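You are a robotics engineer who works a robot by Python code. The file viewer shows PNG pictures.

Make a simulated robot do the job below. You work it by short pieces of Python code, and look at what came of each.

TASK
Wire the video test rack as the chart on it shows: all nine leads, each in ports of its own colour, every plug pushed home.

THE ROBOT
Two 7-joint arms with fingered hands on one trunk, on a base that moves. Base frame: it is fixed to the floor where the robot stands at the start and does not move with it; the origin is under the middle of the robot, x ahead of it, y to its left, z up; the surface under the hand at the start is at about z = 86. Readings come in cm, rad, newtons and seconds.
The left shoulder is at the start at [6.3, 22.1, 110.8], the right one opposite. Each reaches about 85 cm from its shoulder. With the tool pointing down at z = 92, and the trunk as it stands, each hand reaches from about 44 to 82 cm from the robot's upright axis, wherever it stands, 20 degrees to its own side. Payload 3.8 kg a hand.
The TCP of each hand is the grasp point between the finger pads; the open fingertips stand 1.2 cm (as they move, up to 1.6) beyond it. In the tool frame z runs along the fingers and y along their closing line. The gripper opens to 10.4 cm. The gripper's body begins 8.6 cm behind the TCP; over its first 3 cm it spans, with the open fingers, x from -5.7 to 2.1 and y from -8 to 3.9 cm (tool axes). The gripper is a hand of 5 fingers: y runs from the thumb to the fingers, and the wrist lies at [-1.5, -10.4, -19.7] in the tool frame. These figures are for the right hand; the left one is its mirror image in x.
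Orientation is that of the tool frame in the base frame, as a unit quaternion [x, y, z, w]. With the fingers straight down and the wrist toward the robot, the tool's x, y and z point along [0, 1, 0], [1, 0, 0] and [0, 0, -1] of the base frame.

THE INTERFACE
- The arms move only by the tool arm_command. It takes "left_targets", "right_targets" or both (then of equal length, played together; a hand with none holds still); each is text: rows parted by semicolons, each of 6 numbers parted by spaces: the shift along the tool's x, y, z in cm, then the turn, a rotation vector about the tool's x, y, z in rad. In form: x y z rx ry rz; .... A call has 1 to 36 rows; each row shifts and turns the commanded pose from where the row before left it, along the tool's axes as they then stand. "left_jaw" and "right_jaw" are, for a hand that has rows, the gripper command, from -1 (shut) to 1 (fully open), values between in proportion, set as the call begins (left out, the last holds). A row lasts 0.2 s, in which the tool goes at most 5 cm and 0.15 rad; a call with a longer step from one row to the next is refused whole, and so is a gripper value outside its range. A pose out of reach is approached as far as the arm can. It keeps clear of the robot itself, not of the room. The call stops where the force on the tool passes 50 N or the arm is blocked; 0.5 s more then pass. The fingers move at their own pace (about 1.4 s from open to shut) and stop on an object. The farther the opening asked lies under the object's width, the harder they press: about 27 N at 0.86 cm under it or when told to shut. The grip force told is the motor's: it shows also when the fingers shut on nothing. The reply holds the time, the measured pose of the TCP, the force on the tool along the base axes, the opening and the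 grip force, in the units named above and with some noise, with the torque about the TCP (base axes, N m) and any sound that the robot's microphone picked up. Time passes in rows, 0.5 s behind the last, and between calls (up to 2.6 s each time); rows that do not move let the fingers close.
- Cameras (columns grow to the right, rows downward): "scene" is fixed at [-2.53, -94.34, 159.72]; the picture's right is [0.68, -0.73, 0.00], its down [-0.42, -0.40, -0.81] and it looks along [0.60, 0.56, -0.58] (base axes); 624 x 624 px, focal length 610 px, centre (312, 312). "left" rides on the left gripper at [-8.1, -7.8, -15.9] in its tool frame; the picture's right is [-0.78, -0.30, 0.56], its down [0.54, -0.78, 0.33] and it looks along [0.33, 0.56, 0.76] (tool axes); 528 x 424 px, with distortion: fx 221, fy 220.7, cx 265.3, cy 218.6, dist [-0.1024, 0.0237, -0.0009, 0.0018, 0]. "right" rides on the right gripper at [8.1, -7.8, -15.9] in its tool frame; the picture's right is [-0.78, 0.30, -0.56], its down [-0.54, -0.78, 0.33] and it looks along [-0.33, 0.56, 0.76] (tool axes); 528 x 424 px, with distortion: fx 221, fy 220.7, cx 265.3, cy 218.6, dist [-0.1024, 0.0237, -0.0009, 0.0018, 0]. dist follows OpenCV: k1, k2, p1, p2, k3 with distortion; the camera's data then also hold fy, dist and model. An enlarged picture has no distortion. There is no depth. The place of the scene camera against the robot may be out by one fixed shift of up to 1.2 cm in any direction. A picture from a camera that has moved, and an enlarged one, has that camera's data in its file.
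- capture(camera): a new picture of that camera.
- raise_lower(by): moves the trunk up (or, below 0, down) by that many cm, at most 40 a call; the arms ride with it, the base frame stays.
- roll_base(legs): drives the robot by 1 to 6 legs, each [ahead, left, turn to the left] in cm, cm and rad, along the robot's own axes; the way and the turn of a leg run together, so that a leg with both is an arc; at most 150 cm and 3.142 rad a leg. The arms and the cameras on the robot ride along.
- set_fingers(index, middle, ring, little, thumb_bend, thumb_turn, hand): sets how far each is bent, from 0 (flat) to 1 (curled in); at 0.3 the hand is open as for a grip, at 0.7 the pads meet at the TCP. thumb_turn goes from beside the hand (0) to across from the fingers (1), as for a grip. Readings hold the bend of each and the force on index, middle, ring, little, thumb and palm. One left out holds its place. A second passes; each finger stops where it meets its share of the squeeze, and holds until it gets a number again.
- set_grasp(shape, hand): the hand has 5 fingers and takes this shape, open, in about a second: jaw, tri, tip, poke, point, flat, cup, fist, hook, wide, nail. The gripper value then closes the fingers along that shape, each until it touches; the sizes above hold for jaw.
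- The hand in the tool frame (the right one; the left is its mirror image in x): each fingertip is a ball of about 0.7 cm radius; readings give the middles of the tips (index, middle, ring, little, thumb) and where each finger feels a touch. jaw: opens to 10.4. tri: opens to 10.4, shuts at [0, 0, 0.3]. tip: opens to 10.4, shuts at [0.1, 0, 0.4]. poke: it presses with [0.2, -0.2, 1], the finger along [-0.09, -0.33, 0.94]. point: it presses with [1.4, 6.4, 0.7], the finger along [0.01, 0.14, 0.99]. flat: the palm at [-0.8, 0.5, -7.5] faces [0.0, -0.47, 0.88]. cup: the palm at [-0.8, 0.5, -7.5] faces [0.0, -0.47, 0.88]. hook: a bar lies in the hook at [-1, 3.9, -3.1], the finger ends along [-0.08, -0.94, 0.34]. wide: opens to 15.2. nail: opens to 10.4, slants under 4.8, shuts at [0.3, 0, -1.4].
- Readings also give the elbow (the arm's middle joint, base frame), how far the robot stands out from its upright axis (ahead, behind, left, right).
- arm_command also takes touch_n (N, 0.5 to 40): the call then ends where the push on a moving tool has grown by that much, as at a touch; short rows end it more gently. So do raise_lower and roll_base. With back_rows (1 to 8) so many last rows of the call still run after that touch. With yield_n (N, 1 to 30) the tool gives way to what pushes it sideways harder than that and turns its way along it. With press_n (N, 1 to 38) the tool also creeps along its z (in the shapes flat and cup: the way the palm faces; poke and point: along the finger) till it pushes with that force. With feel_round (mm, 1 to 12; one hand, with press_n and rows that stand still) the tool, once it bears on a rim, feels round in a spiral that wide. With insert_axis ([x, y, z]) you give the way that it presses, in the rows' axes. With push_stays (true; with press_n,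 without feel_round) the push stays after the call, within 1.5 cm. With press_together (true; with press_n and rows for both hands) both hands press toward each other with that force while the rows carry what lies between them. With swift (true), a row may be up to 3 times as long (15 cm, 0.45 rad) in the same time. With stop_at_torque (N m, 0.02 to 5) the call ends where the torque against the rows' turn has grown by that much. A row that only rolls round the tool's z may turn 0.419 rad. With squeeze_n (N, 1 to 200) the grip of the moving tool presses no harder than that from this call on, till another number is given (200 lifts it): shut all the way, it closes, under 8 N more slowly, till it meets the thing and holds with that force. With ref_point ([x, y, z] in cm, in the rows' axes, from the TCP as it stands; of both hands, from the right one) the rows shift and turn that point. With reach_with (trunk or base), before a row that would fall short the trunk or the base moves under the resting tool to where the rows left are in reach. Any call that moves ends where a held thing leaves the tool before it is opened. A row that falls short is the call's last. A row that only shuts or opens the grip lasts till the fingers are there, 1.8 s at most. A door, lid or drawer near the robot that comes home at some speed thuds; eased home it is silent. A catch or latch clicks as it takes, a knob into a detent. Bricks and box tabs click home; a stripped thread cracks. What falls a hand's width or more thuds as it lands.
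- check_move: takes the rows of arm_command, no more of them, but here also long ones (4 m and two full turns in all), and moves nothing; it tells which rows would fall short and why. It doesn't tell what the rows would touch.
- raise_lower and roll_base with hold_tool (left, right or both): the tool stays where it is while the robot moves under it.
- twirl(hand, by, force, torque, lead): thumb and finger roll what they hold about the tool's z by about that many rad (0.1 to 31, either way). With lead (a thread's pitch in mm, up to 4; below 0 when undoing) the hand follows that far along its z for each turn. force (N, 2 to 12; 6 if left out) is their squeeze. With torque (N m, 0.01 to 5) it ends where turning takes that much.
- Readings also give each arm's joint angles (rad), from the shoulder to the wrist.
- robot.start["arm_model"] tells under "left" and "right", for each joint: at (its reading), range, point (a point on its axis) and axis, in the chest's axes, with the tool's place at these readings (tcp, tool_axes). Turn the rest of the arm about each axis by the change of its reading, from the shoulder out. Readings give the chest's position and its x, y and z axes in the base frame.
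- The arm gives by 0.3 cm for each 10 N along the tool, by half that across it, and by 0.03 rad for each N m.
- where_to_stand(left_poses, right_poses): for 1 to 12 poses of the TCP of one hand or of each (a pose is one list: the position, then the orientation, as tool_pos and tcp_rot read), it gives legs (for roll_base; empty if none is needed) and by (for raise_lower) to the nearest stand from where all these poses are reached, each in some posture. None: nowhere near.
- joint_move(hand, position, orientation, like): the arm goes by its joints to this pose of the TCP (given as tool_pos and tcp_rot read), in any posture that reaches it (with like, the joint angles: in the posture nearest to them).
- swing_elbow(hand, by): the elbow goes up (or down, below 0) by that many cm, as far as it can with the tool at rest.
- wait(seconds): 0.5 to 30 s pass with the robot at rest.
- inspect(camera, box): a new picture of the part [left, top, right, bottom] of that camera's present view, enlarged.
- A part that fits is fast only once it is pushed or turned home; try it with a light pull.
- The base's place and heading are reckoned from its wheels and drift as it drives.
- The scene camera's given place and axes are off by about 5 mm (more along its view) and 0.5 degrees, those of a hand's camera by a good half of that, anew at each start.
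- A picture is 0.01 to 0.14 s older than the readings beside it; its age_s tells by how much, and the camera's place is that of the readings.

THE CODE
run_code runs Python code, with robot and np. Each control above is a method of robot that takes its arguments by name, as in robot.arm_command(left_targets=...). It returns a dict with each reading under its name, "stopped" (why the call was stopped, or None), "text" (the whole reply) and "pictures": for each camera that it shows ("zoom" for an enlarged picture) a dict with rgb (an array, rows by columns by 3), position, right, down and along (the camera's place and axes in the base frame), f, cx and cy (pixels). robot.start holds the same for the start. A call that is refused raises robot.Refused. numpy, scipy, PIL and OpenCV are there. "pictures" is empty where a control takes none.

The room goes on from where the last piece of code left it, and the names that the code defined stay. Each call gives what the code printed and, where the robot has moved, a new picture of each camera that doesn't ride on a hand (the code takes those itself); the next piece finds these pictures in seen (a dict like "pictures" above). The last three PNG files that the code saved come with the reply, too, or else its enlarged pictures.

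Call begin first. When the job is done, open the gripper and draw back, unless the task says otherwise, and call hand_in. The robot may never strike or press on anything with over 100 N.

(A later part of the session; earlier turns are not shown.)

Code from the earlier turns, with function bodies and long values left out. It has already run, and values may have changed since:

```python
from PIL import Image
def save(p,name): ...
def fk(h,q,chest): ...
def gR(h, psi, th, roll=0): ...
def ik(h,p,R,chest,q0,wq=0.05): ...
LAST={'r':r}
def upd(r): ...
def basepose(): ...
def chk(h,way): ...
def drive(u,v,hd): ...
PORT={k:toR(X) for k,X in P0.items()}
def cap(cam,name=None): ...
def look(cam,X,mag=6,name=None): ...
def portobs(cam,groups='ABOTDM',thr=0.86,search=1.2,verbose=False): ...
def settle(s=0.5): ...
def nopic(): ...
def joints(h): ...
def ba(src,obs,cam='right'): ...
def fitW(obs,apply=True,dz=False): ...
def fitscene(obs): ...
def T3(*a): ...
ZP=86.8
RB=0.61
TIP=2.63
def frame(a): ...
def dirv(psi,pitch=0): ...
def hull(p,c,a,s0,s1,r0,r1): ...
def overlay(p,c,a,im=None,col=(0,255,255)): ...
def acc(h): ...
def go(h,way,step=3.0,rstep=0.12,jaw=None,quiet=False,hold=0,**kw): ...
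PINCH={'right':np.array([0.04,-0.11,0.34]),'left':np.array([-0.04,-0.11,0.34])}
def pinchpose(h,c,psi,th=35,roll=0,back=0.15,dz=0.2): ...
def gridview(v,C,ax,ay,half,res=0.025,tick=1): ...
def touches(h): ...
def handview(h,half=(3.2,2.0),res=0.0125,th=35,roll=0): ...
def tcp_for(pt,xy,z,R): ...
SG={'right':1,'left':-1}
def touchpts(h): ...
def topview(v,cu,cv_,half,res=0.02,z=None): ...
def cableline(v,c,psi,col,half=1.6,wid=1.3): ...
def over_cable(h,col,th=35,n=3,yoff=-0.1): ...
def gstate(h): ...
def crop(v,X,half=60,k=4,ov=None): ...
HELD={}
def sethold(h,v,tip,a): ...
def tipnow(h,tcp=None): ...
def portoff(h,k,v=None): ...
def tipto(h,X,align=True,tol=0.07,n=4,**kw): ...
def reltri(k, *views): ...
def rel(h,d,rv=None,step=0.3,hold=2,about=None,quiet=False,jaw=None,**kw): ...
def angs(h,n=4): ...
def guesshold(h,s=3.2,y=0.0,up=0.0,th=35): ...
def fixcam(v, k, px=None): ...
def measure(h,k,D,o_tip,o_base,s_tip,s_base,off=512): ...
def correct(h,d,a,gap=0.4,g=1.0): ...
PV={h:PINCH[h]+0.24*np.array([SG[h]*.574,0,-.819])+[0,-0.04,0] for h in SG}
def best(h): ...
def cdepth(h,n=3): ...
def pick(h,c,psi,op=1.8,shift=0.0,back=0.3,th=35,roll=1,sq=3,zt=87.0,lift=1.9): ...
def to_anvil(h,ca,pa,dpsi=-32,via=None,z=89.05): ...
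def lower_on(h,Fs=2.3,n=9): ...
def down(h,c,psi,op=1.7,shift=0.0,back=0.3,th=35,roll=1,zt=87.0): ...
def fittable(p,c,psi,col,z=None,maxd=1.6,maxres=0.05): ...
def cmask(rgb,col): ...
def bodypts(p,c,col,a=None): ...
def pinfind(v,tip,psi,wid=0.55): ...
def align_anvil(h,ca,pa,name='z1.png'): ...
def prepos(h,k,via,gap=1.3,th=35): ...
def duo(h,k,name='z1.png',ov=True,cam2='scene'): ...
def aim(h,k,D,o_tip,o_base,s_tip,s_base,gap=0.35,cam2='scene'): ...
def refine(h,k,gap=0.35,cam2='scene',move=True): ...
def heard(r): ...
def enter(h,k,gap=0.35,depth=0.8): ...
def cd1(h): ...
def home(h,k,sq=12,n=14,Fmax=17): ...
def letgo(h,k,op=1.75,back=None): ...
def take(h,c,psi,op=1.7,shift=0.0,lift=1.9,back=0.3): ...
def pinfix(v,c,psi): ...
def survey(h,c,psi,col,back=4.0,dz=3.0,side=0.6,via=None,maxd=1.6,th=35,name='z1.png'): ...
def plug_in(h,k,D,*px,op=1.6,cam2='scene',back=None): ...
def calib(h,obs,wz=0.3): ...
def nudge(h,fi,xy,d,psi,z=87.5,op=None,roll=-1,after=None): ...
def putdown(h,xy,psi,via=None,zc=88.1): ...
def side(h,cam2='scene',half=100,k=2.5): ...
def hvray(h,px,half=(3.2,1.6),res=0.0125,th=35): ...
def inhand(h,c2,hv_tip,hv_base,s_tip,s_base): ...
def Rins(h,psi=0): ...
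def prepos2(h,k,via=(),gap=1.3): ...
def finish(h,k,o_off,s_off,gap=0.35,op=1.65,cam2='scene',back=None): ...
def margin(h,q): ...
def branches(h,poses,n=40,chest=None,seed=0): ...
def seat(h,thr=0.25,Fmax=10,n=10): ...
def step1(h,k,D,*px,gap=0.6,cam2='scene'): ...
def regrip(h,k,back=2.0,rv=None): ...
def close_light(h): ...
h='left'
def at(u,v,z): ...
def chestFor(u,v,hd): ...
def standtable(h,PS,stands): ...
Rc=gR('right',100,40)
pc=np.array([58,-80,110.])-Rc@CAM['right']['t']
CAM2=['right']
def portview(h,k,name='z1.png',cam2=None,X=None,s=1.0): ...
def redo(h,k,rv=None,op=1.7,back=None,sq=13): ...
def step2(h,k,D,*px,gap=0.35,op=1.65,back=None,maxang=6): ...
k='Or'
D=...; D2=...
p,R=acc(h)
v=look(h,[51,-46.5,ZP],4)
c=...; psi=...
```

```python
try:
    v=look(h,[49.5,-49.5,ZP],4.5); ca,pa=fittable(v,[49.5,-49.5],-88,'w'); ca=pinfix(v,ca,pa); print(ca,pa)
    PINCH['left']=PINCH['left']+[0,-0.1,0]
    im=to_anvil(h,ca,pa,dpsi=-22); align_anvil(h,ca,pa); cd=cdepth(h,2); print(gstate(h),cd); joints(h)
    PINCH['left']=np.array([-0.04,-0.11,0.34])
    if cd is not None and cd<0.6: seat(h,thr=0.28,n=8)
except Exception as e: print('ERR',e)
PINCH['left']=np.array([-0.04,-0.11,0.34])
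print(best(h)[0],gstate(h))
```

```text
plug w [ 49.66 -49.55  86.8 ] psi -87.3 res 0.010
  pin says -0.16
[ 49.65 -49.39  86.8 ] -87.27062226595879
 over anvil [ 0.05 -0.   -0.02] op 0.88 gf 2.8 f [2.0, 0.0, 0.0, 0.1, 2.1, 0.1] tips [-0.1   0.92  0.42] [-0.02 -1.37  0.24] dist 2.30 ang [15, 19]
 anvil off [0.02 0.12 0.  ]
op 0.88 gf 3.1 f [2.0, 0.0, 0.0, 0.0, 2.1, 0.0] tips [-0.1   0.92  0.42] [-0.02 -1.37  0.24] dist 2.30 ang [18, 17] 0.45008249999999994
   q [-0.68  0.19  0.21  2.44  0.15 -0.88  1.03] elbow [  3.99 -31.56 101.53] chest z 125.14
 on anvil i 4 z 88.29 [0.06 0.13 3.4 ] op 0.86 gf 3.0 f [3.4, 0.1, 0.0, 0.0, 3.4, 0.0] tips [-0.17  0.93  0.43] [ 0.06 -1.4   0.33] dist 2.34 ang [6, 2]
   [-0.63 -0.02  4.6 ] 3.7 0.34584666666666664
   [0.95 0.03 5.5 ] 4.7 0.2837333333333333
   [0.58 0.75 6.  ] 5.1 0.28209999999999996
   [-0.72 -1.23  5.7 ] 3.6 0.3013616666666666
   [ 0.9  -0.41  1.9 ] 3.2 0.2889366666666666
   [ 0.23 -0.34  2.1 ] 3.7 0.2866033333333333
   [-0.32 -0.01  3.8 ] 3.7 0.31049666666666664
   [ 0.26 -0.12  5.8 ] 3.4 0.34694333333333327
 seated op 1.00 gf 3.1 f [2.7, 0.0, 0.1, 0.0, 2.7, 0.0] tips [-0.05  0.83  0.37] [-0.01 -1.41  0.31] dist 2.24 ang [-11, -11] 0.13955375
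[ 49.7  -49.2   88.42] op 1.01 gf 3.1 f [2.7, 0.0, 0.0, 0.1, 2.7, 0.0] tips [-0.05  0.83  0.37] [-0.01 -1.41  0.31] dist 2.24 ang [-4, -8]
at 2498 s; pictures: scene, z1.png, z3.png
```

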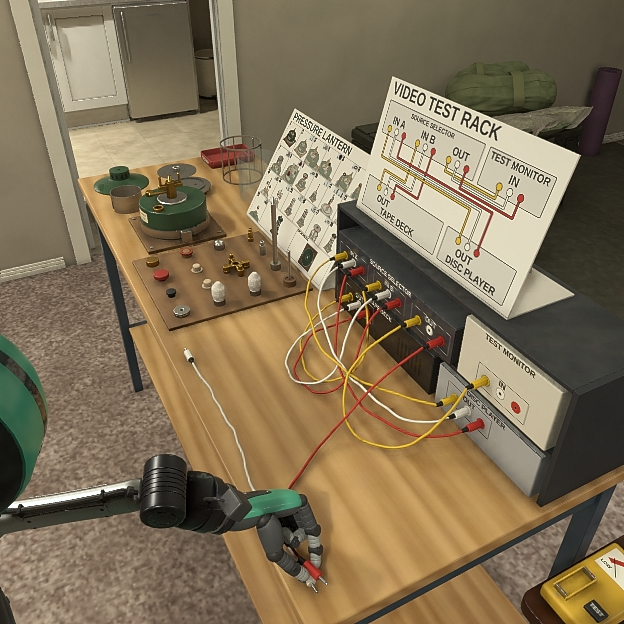

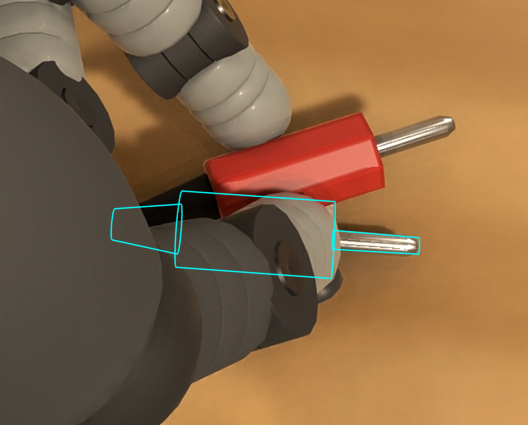

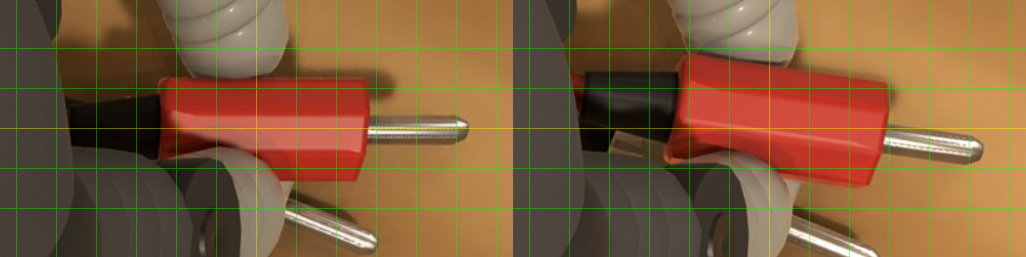

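```python
k='Mr'; CAM2[0]='right'
p,R=acc(h)
way=[(p+[0.5,0.3,2.5],R),(np.array([56,-46,98.]),gR(h,-62,35)),(np.array([65,-45.5,102.]),gR(h,-38,36)),(np.array([73,-46,101.5]),gR(h,-12,38))]
Rn=gR(h,3,40); print(chk(h,way+[(PORT[k]+[-1.5,0,0],Rn)]).split('\n')[0])
r=go(h,way,step=0.7,rstep=0.05,hold=2); print(gstate(h)); joints(h)
prepos(h,k,via=[],gap=1.7,th=39); joints(h)
D=duo(h,k,cam2='right')
```

```text
every row is in reach
left p [ 73.21 -45.93 101.39] F [-1.11  0.12 -0.2 ] op 1.01 gf 3.2 stop None err [ 0.21  0.07 -0.11] 0.08
op 1.01 gf 3.2 f [2.7, 0.0, 0.0, 0.0, 2.6, 0.1] tips [-0.05  0.83  0.37] [-0.01 -1.41  0.31] dist 2.24 ang [-6, -15]
   q [ 0.42  0.24 -0.06  1.83 -0.5  -1.68  1.77] elbow [ 32.4  -40.95  99.57] chest z 125.14
left p [ 78.7  -46.19  99.18] F [ 0.85 -0.86  0.2 ] op 1.01 gf 4.1 stop None err [-0.08  0.05  0.17] 0.11
op 1.01 gf 4.1 f [2.6, 0.1, 0.1, 0.1, 2.7, 0.1] tips [-0.05  0.83  0.37] [-0.01 -1.41  0.31] dist 2.24 ang [-6, 0]
   q [ 0.63  0.23 -0.15  1.44 -0.58 -1.66  2.04] elbow [ 36.73 -43.22 103.04] chest z 125.22
at 2511 s; pictures: scene, z1.png
```

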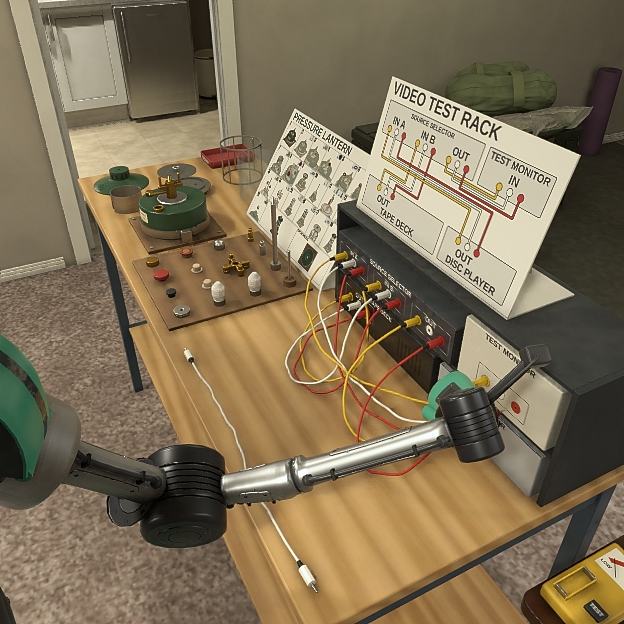

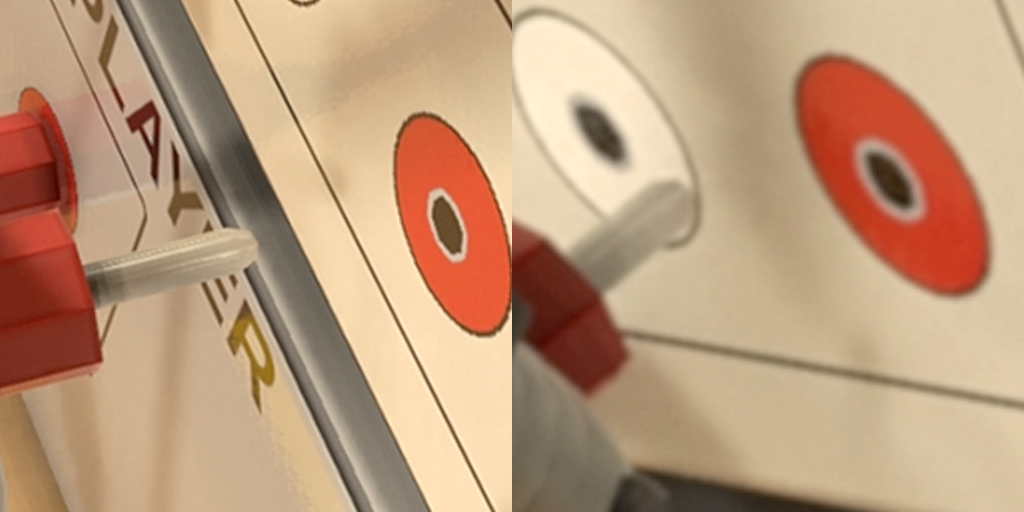

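```python
try:
    D=step1(h,k,D,(259,246),(90,286),(688,190),(582,272),cam2='right')
except Exception as e: print('ERR',e)
```

```text
tip-hole [-1.8  -0.04  0.64] miss 0.01 yaw -4.6 pitch 7.3 camfix [-0.11  0.11 -0.  ] [ 0.08 -0.07 -0.03]
in tool (array([-2.97, -0.37,  1.58]), array([-0.85, -0.08,  0.53]))
   [ 79.85 -46.45  99.04] F [-0.35  0.08 -0.5 ] 2.7 2.7
op 1.01 gf 2.8 f [2.7, 0.0, 0.0, 0.0, 2.7, 0.0] tips [-0.05  0.83  0.37] [-0.01 -1.41  0.31] dist 2.24 ang [-6, -19]
   q [ 0.79  0.18 -0.15  1.22 -0.59 -1.74  2.02] elbow [ 39.86 -45.4  105.74] chest z 125.22
at 2512 s; pictures: scene, z1.png
```

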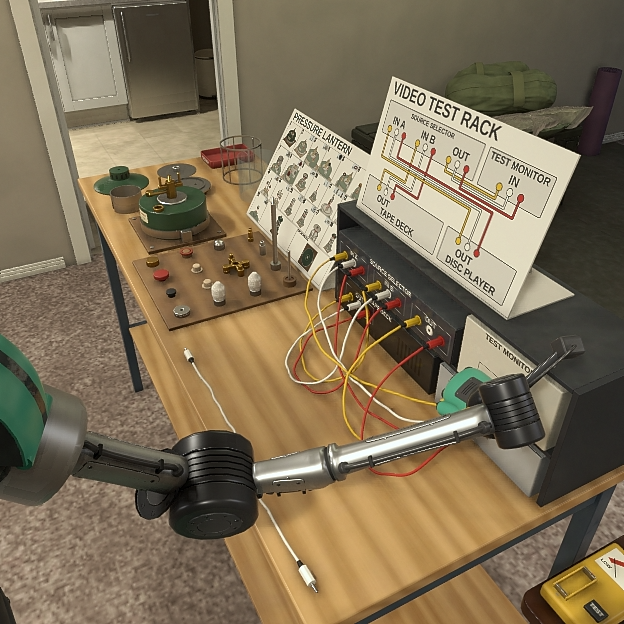

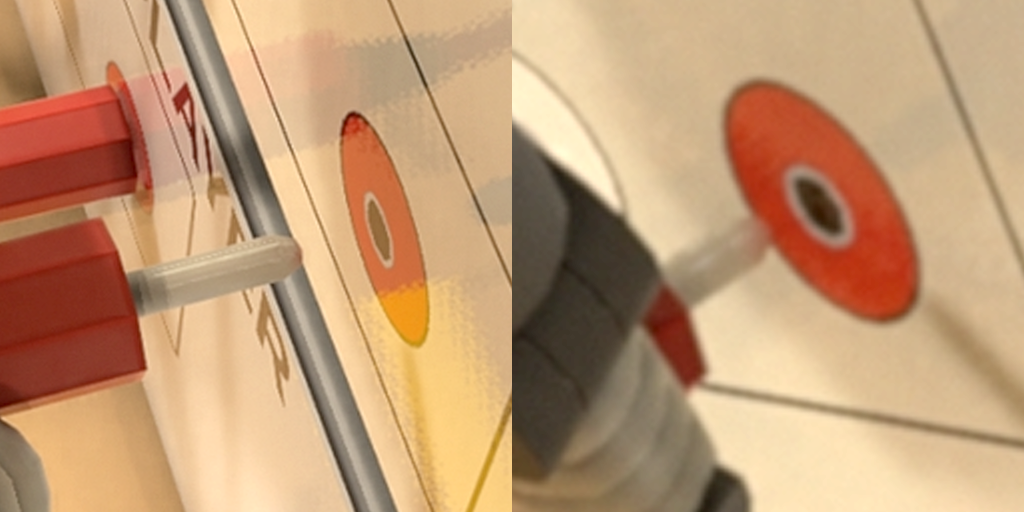

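```python
try:
    print(step2(h,k,D,(301,253),(136,295),(772,228),(676,289),op=1.7))
except Exception as e: print('ERR',e)
```

```text
tip-hole [-0.61 -0.06  0.07] miss 0.04 yaw 0.9 pitch 0.5 camfix [-0.08  0.12  0.03] [ 0.08 -0.08 -0.03]
in tool (array([-3.02, -0.42,  1.52]), array([-0.85, -0.06,  0.52]))
  depth -0.15 [-0.28 -0.1  -0.1 ] 2.6 2.8
  depth 0.05 [ 0.33 -0.31  0.1 ] 2.6 2.7
  depth 0.25 [ 0.06 -0.73  0.2 ] 2.6 2.8
  depth 0.45 [-2.19  0.15  0.1 ] 5.4 5.6
  depth 0.65 [-4.18  0.04 -0.3 ] 5.5 5.4
op 0.90 gf 5.4 f [5.5, 0.1, 0.0, 0.0, 5.4, 0.0] tips [-0.05  0.83  0.37] [ 0.01 -1.32  0.37] dist 2.15 ang [-5, -24] 0.13690249999999998
   [-2.95 -0.67 -0.4 ] 10.5 10.5 0.16
   [-5.21 -0.34  0.2 ] 10.7 10.4 0.17
   [-6.3  0.  -1.1] 11.0 10.5 0.16
   [-8.8   0.14 -0.2 ] 10.8 10.5 0.17
no snap yet; tip depth by pose 1.14
[-0.22  0.02 -0.5 ] op 1.67 gf 0.1 f [0.1, 0.0, 0.1, 0.0, 0.0, 0.1] tips [-0.02  1.54  0.37] [-0.11 -1.66  0.3 ] dist 3.20 ang []
move [0.01 0.04 0.46]
   [ 81.51 -46.32  98.84] F [ 0.33  0.55 -0.5 ] 0.0 0.0
left [0.01 0.04 0.46]
   [ 81.52 -46.24  99.4 ] F [-1.12 -0.42 -0.1 ] 0.1 0.1
left [ 0.04  0.02 -0.07]
[ 0.5  -1.63 -0.4 ] op 0.90 gf 5.6 f [4.1, 0.1, 0.1, 0.0, 6.2, 0.0] tips [-0.16  1.05  0.39] [ 0.01 -1.27  0.32] dist 2.33 ang [6, -3] 0.26653666666666664
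   [-3.43 -2.24  0.  ] 10.6 12.5 0.26
   [-6.07 -1.19  0.4 ] 11.5 12.3 0.26
   [-7.74 -1.28 -1.  ] 11.1 12.9 0.21
   [-9.14 -1.81  0.2 ] 11.4 13.1 0.27
   [-11.88  -1.33   0.  ] 11.6 12.7 0.26
  ! ['heard: snap']
   [-8.43 -1.43 -0.8 ] 11.6 12.8 0.17
   [ 82.08 -46.6   99.19] F [-10.29  -1.59   0.3 ] 11.8 12.8
 open [ 0.35 -0.08 -0.8 ] [0.0, 0.0, 0.1, 0.1, 0.1, 0.0]
True
at 2560 s; pictures: scene, z1.png, z2.png, z3.png
```

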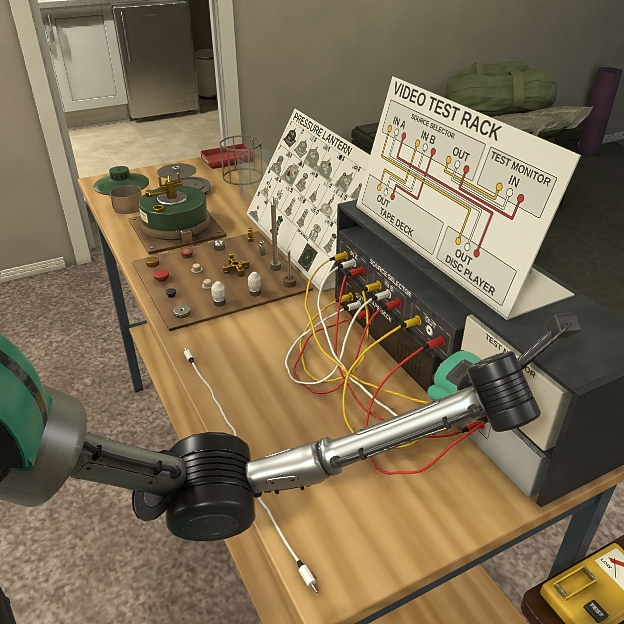

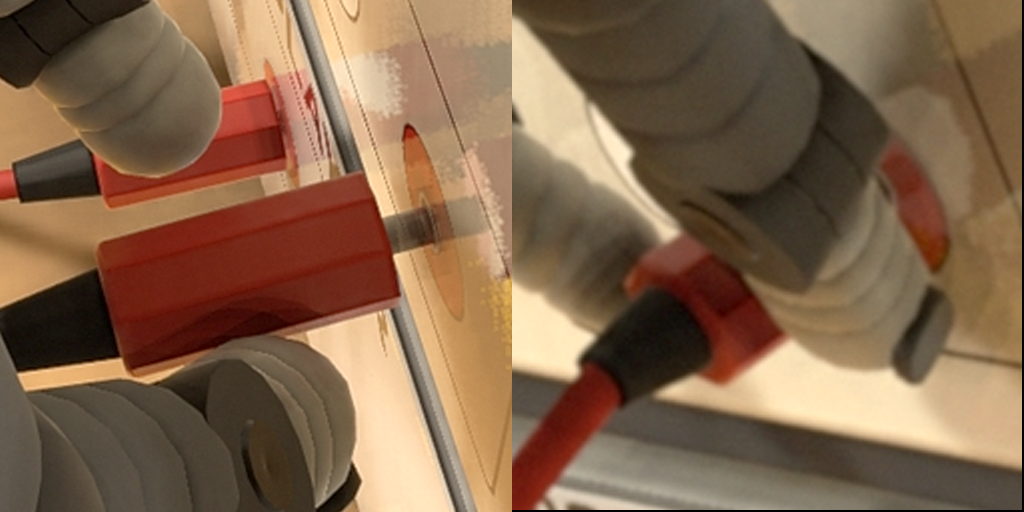

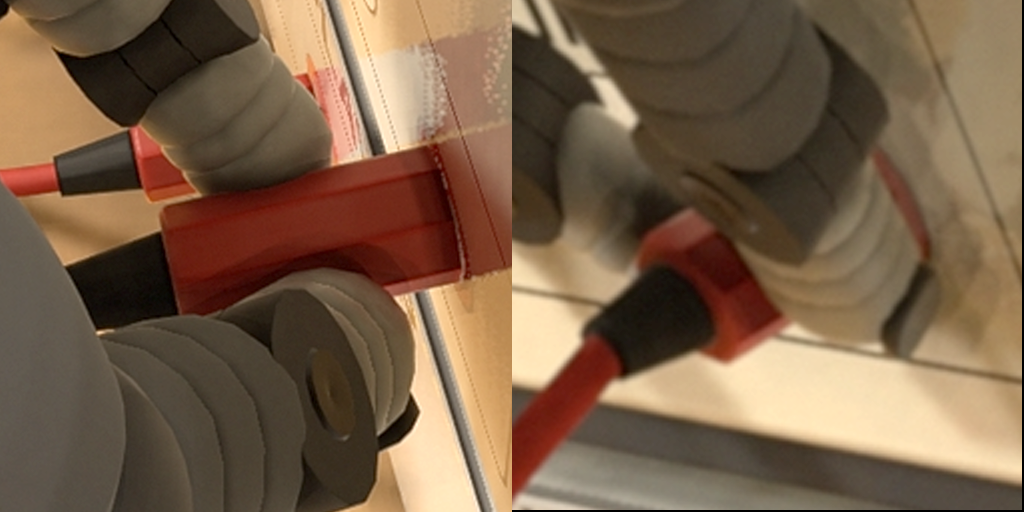

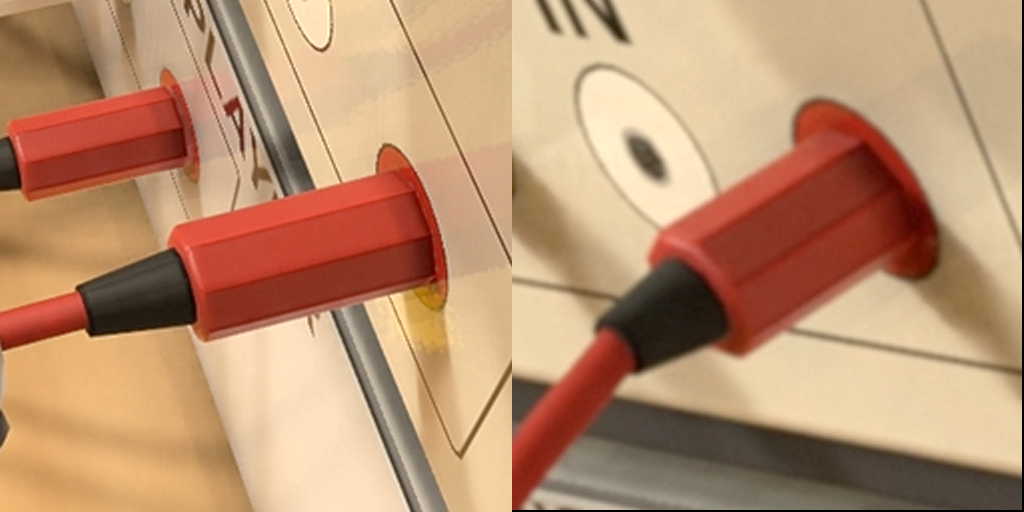

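```python
p,R=acc(h)
go(h,[(p+[-3,-1,3],R),(np.array([66,-50,106.]),gR(h,-45,35)),(np.array([55,-48,99.]),gR(h,-80,35))],step=2,rstep=0.1,hold=3); joints(h)
v=look(h,[50,-51,86.2],3); Image.fromarray(topview(v,50,-51,(7,7),0.02,z=86.2)).save('z1.png'); print(v['position'])
vr=look('right',[52,-53,86.2],3); Image.fromarray(topview(vr,50,-51,(7,7),0.02,z=86.2)).save('z2.png')
vs=look('scene',[50,-51,86.2],4); Image.fromarray(topview(vs,50,-51,(7,7),0.02,z=86.2)).save('z3.png')
PS={'pick':(np.array([49.5,-49.3,87.2]),gR(h,-88,35))}
for ro in (30,40):
    PS['front%d'%ro]=(np.array([45.2,-48,87]),gR(h,-90,35,ro)); PS['right%d'%ro]=(np.array([54,-55.5,87]),gR(h,0,35,ro))
standtable(h,PS,[(8,-62,-20),(-4,-62,-20),(-8,-58,-15),(-12,-55,-10)])
```

```text
left p [ 54.98 -48.06  98.98] F [-0.21 -0.29 -0.3 ] op 1.83 gf 0.1 stop None err [-0.02 -0.06 -0.02] 0.36
   q [-0.35  0.38  0.45  2.42  0.69 -1.25  0.76] elbow [ 14.47 -28.88  99.48] chest z 125.2
[ 46.83 -46.98 116.7 ]
(8, -62, -20) pick 0.22/j4 | front30 0.11/j7 | right30 0.15/j6 | front40 0.13/j7 | right40 0.12/j6
(-4, -62, -20) pick 0.57/j4 | front30 0.49/j4 | right30 0.14/j6 | front40 0.56/j1 | right40 0.09/j6
(-8, -58, -15) pick 0.77/j4 | front30 0.63/j4 | right30 0.17/j2 | front40 0.69/j4 | right40 0.12/j2 X
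(-12, -55, -10) pick 0.82/j2 | front30 0.82/j4 | right30 0.06/j2 X | front40 0.87/j2 | right40 0.05/j2 X
at 2565 s; pictures: scene, z1.png, z2.png, z3.png
```

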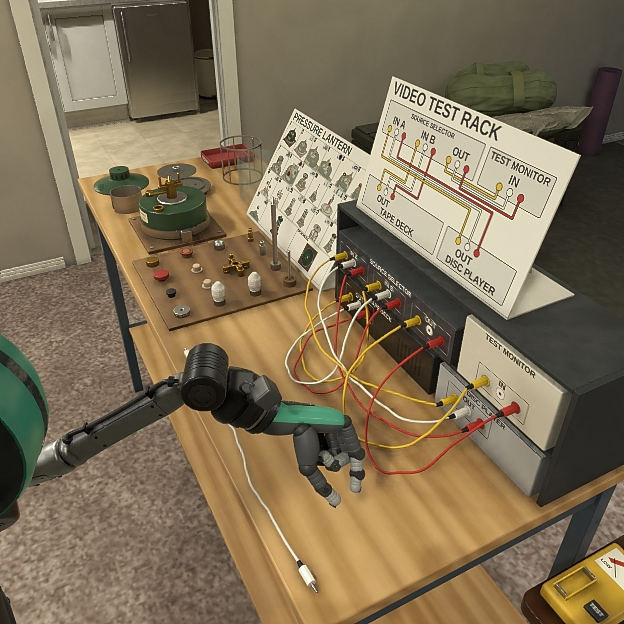

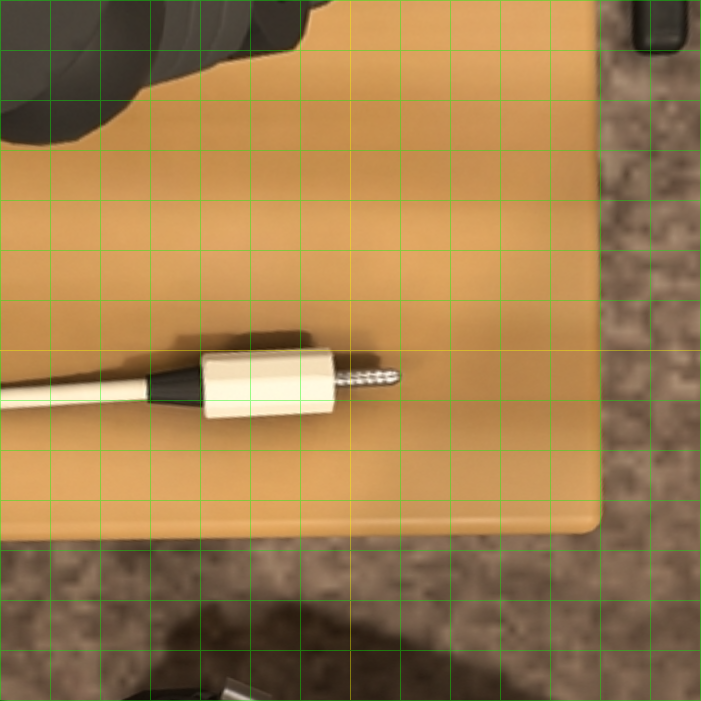

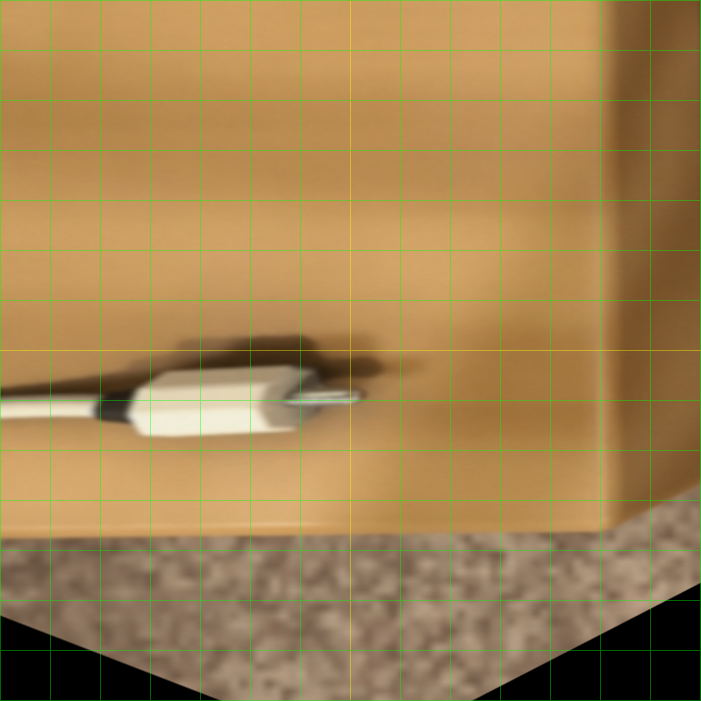

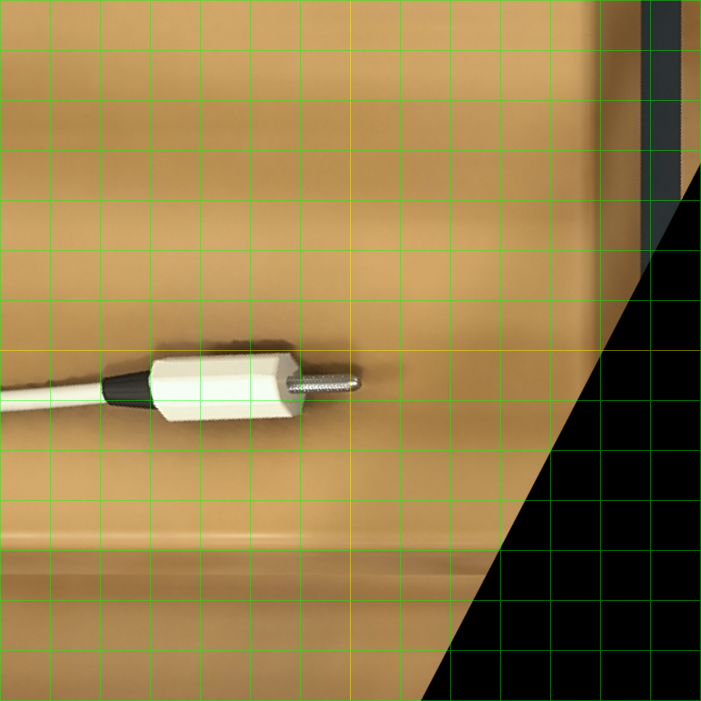

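```python
PS={'pick':(np.array([49.5,-49.3,87.2]),gR(h,-88,35))}
for ro in (30,40): PS['front%d'%ro]=(np.array([45.6,-48,87]),gR(h,-90,35,ro))
guesshold(h,3.0,-0.05,0.2); Ri=gR(h,0,33)
for kk in ('Mw','Ow'): PS[kk]=(PORT[kk]+[1.4,0,0]-Ri@HELD[h][0],Ri)
standtable(h,PS,[(8,-62,0),(8,-62,10),(8,-62,20),(4,-62,0),(2,-62,-10)])
ch=chestFor(8,-62,10); q,e=ik(h,*PS['front40'],ch,np.array([0,0.5,0,1.8,0.5,-1,0.5])); print(q,e,fk(h,q,ch)[2])
nopic()
```

```text
(8, -62, 0) pick 0.42/j4 | front30 0.39/j4 | front40 0.47/j4 | Mw 0.31/j2 | Ow 0.61/j2
(8, -62, 10) pick 0.54/j4 | front30 0.47/j4 | front40 0.55/j4 | Mw 0.13/j2 X | Ow 0.16/j4 X
(8, -62, 20) pick 0.68/j4 | front30 0.58/j4 | front40 0.64/j4 | Mw 0.01/j2 X | Ow 0.16/j4 X
(4, -62, 0) pick 0.54/j4 | front30 0.48/j4 | front40 0.55/j4 | Mw 0.16/j4 X | Ow 0.16/j4 X
(2, -62, -10) pick 0.49/j4 | front30 0.44/j4 | front40 0.52/j4 | Mw 0.16/j4 X | Ow 0.16/j4 X
[-0.24  0.73 -0.5   1.96  0.39  0.13  0.52] 0.0002991379626937493 [[  7.79 -46.57 125.03]
 [  6.59 -39.78 125.03]
 [  3.72 -34.38 118.75]
 [ -0.61 -22.43 102.48]
 [  8.47 -25.62  97.37]
 [ 27.76 -35.46  92.01]
 [ 32.61 -37.98  91.38]]
at 2565 s; pictures: none.png
```

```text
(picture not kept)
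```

```python
r=go('right',[(pc+[-3,-4,8],Rc),(np.array([44,-104,112.]),gR('right',50,35)),(np.array([34,-112,113.]),gR('right',35,35))],step=2.5,rstep=0.1,hold=1)
go(h,[(np.array([56,-50,106.]),gR(h,-85,35))],step=2,rstep=0.1,hold=1)
u0,v0,h0=basepose(); drive(u0,v0,-3); settle(0.6)
print(acc('left')[0],acc('right')[0])
go(h,[(np.array([64,-38,108.]),gR(h,-55,35))],step=2.5,rstep=0.1,hold=4); joints(h)
o1=portobs(h,'OM',search=1.5,thr=0.8); print([(a['k'],round(a['sc'],2),a['X']-PORT[a['k']]) for a in o1])
go(h,[(np.array([71,-42,106.]),gR(h,-15,35))],step=2.5,rstep=0.1,hold=4); joints(h)
o2=portobs(h,'OM',search=1.5,thr=0.8); print([(a['k'],round(a['sc'],2),a['X']-PORT[a['k']]) for a in o2])
cap(h,'z1.png')
```

```text
right p [  34.08 -111.92  113.05] F [-0.3   0.53 -0.4 ] op 1.59 gf 0.0 stop None err [0.08 0.08 0.05] 0.39
left p [ 56.15 -50.01 105.99] F [ 0.19  0.07 -0.1 ] op 1.83 gf 0.0 stop None err [ 0.15 -0.01 -0.01] 0.3
base [  8.28 -63.26  -2.72] None [] [44.6, 38.3, 45.2, 52.7]
[ 50.34 -36.72 106.07] [  47.11 -102.5   113.06]
left p [ 63.91 -38.04 107.9 ] F [-0.19 -0.07 -0.8 ] op 1.83 gf 0.1 stop None err [-0.09 -0.04 -0.1 ] 0.36
   q [ 0.4   0.57  0.    2.05  0.49 -1.48  1.11] elbow [ 23.4  -25.58 102.9 ] chest z 125.06
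[('Ow', 0.97, array([ 0.  ,  0.3 , -0.16])), ('Mw', 0.86, array([0.  , 0.19, 0.02]))]
left p [ 71.24 -41.82 105.92] F [-0.32 -0.01 -0.7 ] op 1.83 gf 0.0 stop None err [ 0.24  0.18 -0.08] 0.45
   q [ 0.71  0.27 -0.38  1.7  -0.25 -1.74  1.75] elbow [ 31.6  -35.34 104.62] chest z 125.1
[('Ow', 0.96, array([ 0.  ,  0.27, -0.18])), ('Mw', 0.82, array([0.  , 0.11, 0.15]))]
at 2578 s; pictures: scene, z1.png
```

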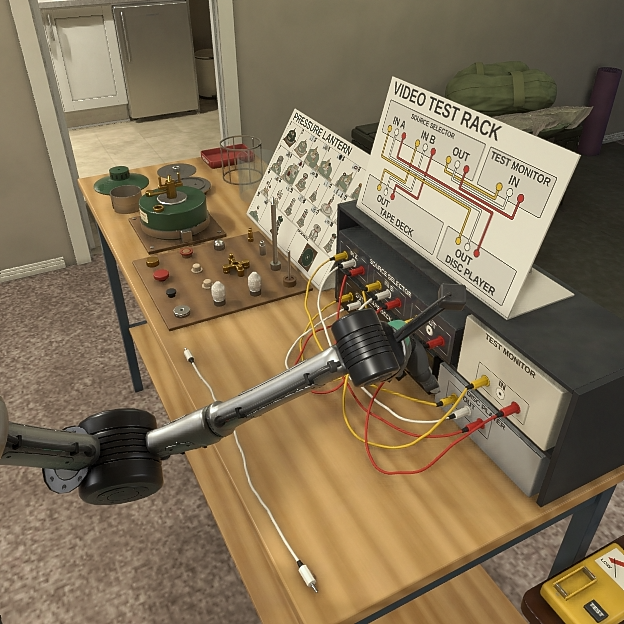

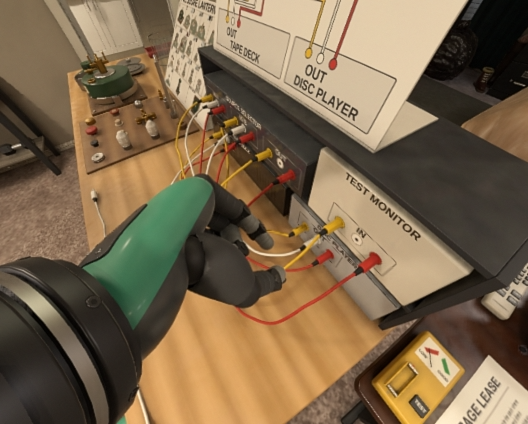

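```python
print(len(o1),len(o2),[ (o['k'],o['cam'],np.round(o['X']-PORT[o['k']],2)) for o in o1+o2])
fitW(o1+o2)
r=robot.capture(camera='scene'); Image.fromarray(r['pictures']['scene']['rgb']).resize((1248,1248),Image.LANCZOS).save('z1.png')
```

```text
2 2 [('Ow', 'left', array([ 0.  ,  0.3 , -0.16])), ('Mw', 'left', array([0.  , 0.19, 0.02])), ('Ow', 'left', array([ 0.  ,  0.27, -0.18])), ('Mw', 'left', array([0.  , 0.11, 0.15]))]
fitW n 4 shift [ 0.03  0.16 -0.  ] yaw 0.68 rms 0.035
at 2578 s; pictures: z1.png
```

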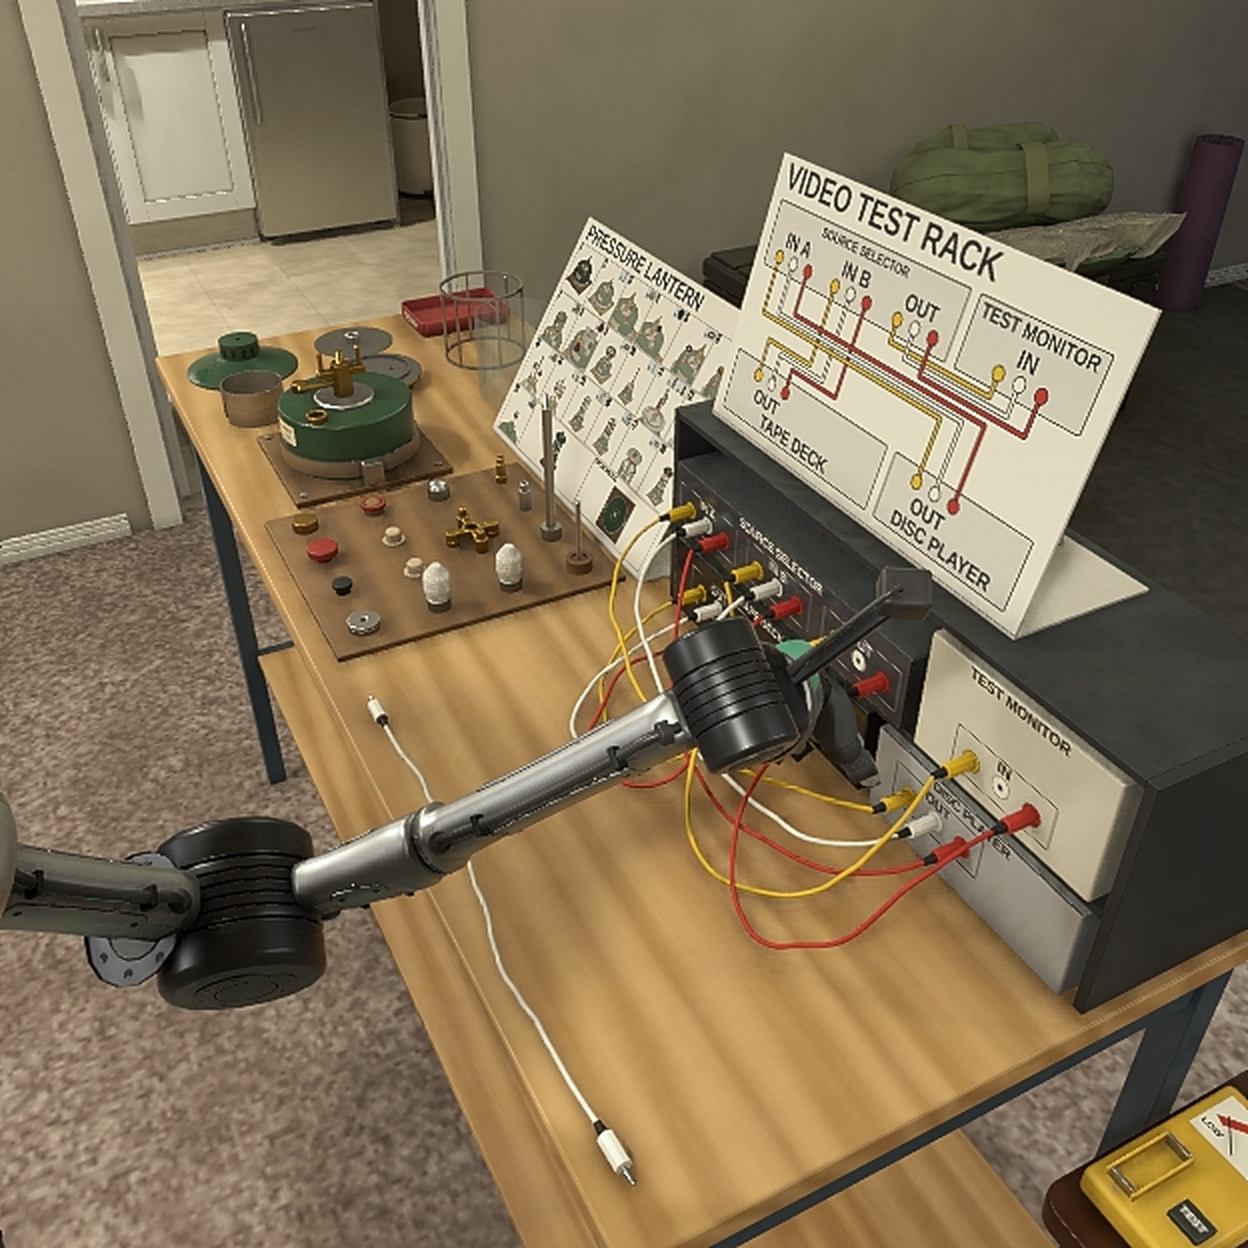

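```python
h='left'
P_=lambda x,y,z,psi,th=35,roll=0:(np.array([x,y,z],float),gR(h,psi,th,roll))
c,psi=survey(h,[49.4,-49.5],-88,'w',back=3.0,dz=4.0,via=[P_(63,-43,105,-40),P_(54,-45,99,-72)])
joints(h)
v=look(h,np.array([47.5,-48,86.2]),3); save(v,'z2.png')
```

```text
plug w [ 49.18 -48.94  86.8 ] psi -86.6 res 0.037
  pin says 0.03
   q [-0.31  0.74  0.    2.25  0.8  -0.87  0.73] elbow [  7.87 -20.13 103.66] chest z 125.07
at 2581 s; pictures: scene, z1.png, z2.png
```

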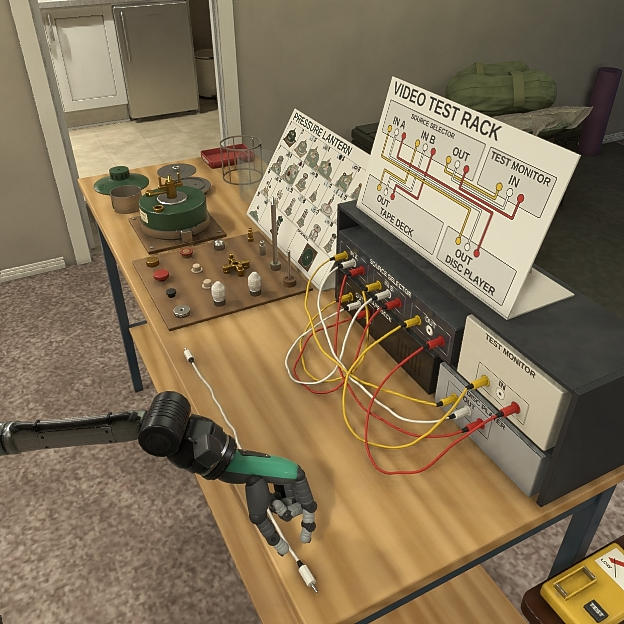

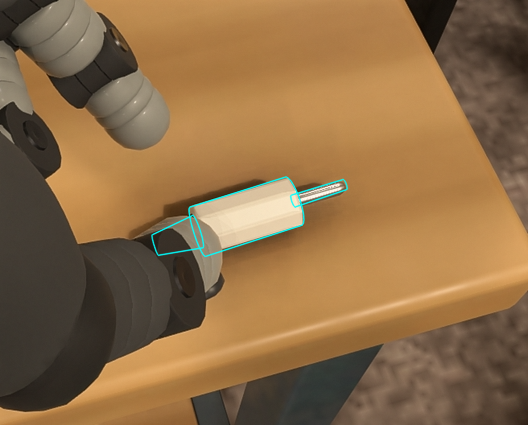

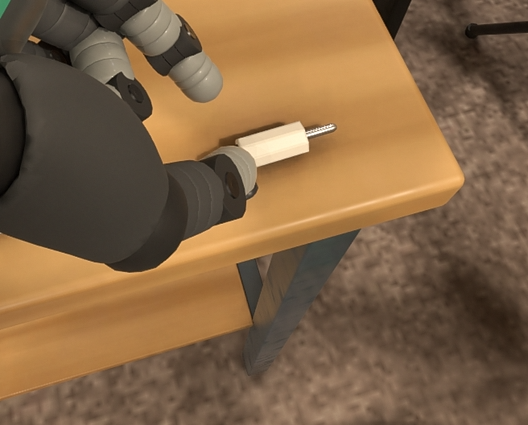

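```python
print(PINCH,PV,RB,TIP)
v=look(h,np.array([47.,-50,86.2]),3.5); print(v['position'])
im=topview(v,47,-51,(6,3),res=0.015,z=86.2); Image.fromarray(im).save('z1.png')
```

```text
{'right': array([ 0.04, -0.11,  0.34]), 'left': array([-0.04, -0.11,  0.34])} {'right': array([ 0.18, -0.15,  0.14]), 'left': array([-0.18, -0.15,  0.14])} 0.61 2.63
[ 40.6  -44.33 108.95]
at 2581 s; pictures: z1.png
```

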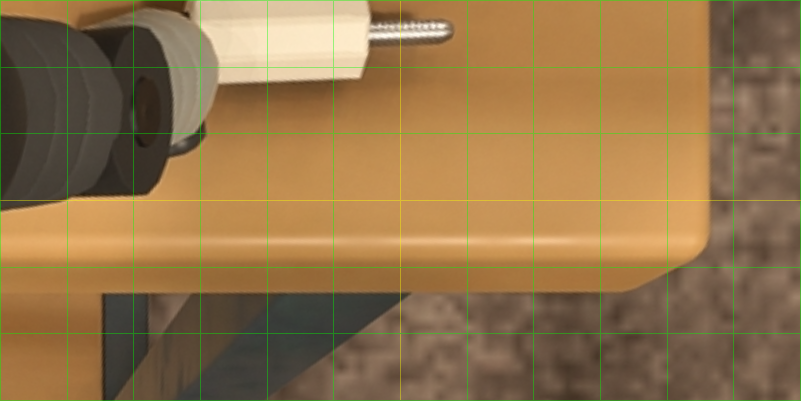

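```python
EDGE=46.15
take(h,c,psi,op=1.7,back=0.3)
print(LAST['r']['left_fingertips'] if 'left_fingertips' in LAST['r'] else [k for k in LAST['r'] if k.startswith('left')])
```

```text
down z 87.05 [ 1.04  0.37 -0.2 ] [0.0, 0.0, 0.0, 0.1, 0.5, 0.0]
 close 0.7 [-1.5   0.63  1.6 ] op 1.21 gf 2.6 f [1.9, 0.0, 0.1, 0.1, 2.9, 0.1] tips [-0.13  1.07  0.29] [-0.14 -1.31  0.29] dist 2.38 ang [45, 57] 0.6403775
 held op 1.31 gf 3.1 f [1.7, 0.1, 0.0, 0.0, 1.7, 0.0] tips [-0.14  1.02  0.37] [-0.06 -1.15  0.22] dist 2.18 ang [22, 10] 0.313005
[[-0.14, 1.02, 0.37], [0.78, -0.26, -5.32], [2.55, -0.57, -5.95], [3.68, -0.73, -6.61], [-0.06, -1.15, 0.22]]
at 2592 s; pictures: scene, z2.png
```

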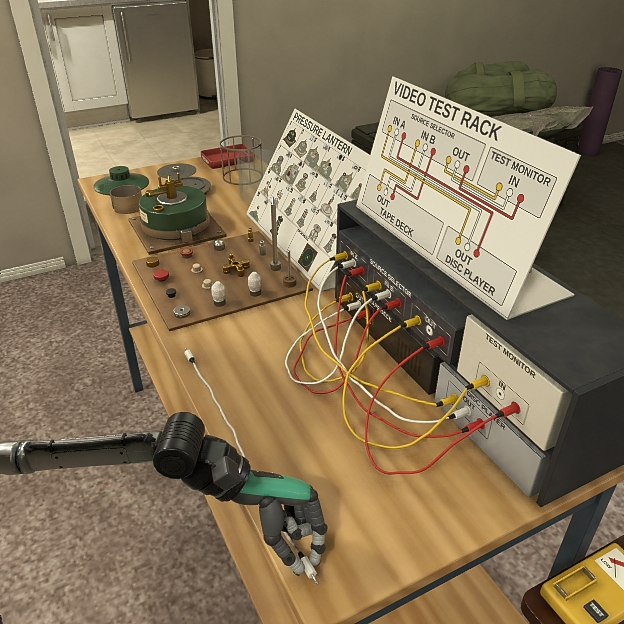

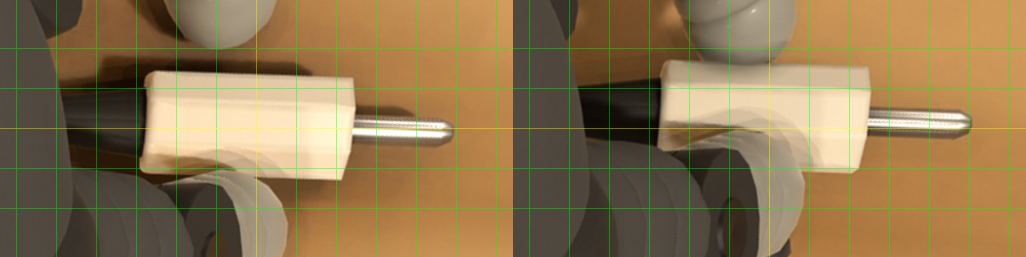

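```python
print(touches(h))
def edgepose(h,vv,off,psi=-90,roll=42,dd=0.55,yy=-0.07):
    R=gR(h,psi,35,roll); dn=np.array([-SG[h]*.574,0,.819]); n=-(R@dn)
    cen=np.array([EDGE,vv,86.2])+n*(0.56+off); return cen-R@(dd*dn+[0,yy,0]),R,n
p,R,n_=edgepose(h,-48.4,1.2); print(p,n_)
p0,R0=acc(h); print(p0)
r=go(h,[(np.r_[47.5,p[1],89.0],gR(h,-89,35,20)),(p,R)],step=0.4,rstep=0.04,hold=3,touch_n=3)
print(gstate(h),cdepth(h,3)); joints(h)
v=look(h,np.array([EDGE,-49,86.6]),5); save(v,'z1.png')
v2=look('scene',np.array([EDGE,-49,86.6]),6); save(v2,'z2.png')
```

```text
['left_touch: [[0.01, 0.63, 0.46], -, -, -, [-0.13, -0.57, 0.4]]']
[ 44.66 -48.4   87.96] [-0.67 -0.    0.74]
[ 49.27 -48.46  89.03]
left p [ 44.71 -48.37  87.73] F [ 0.11 -0.6  -0.6 ] op 1.27 gf 3.5 stop None err [ 0.05  0.03 -0.23] 0.26
op 1.27 gf 3.5 f [1.6, 0.1, 0.0, 0.1, 1.7, 0.0] tips [-0.14  1.02  0.37] [-0.1  -1.13  0.38] dist 2.15 ang [22, 2] 0.31910666666666665
   q [-0.66  0.62 -0.14  2.1   0.41  0.22  0.41] elbow [ -0.87 -22.45 104.95] chest z 125.07
at 2598 s; pictures: scene, z1.png, z2.png
```

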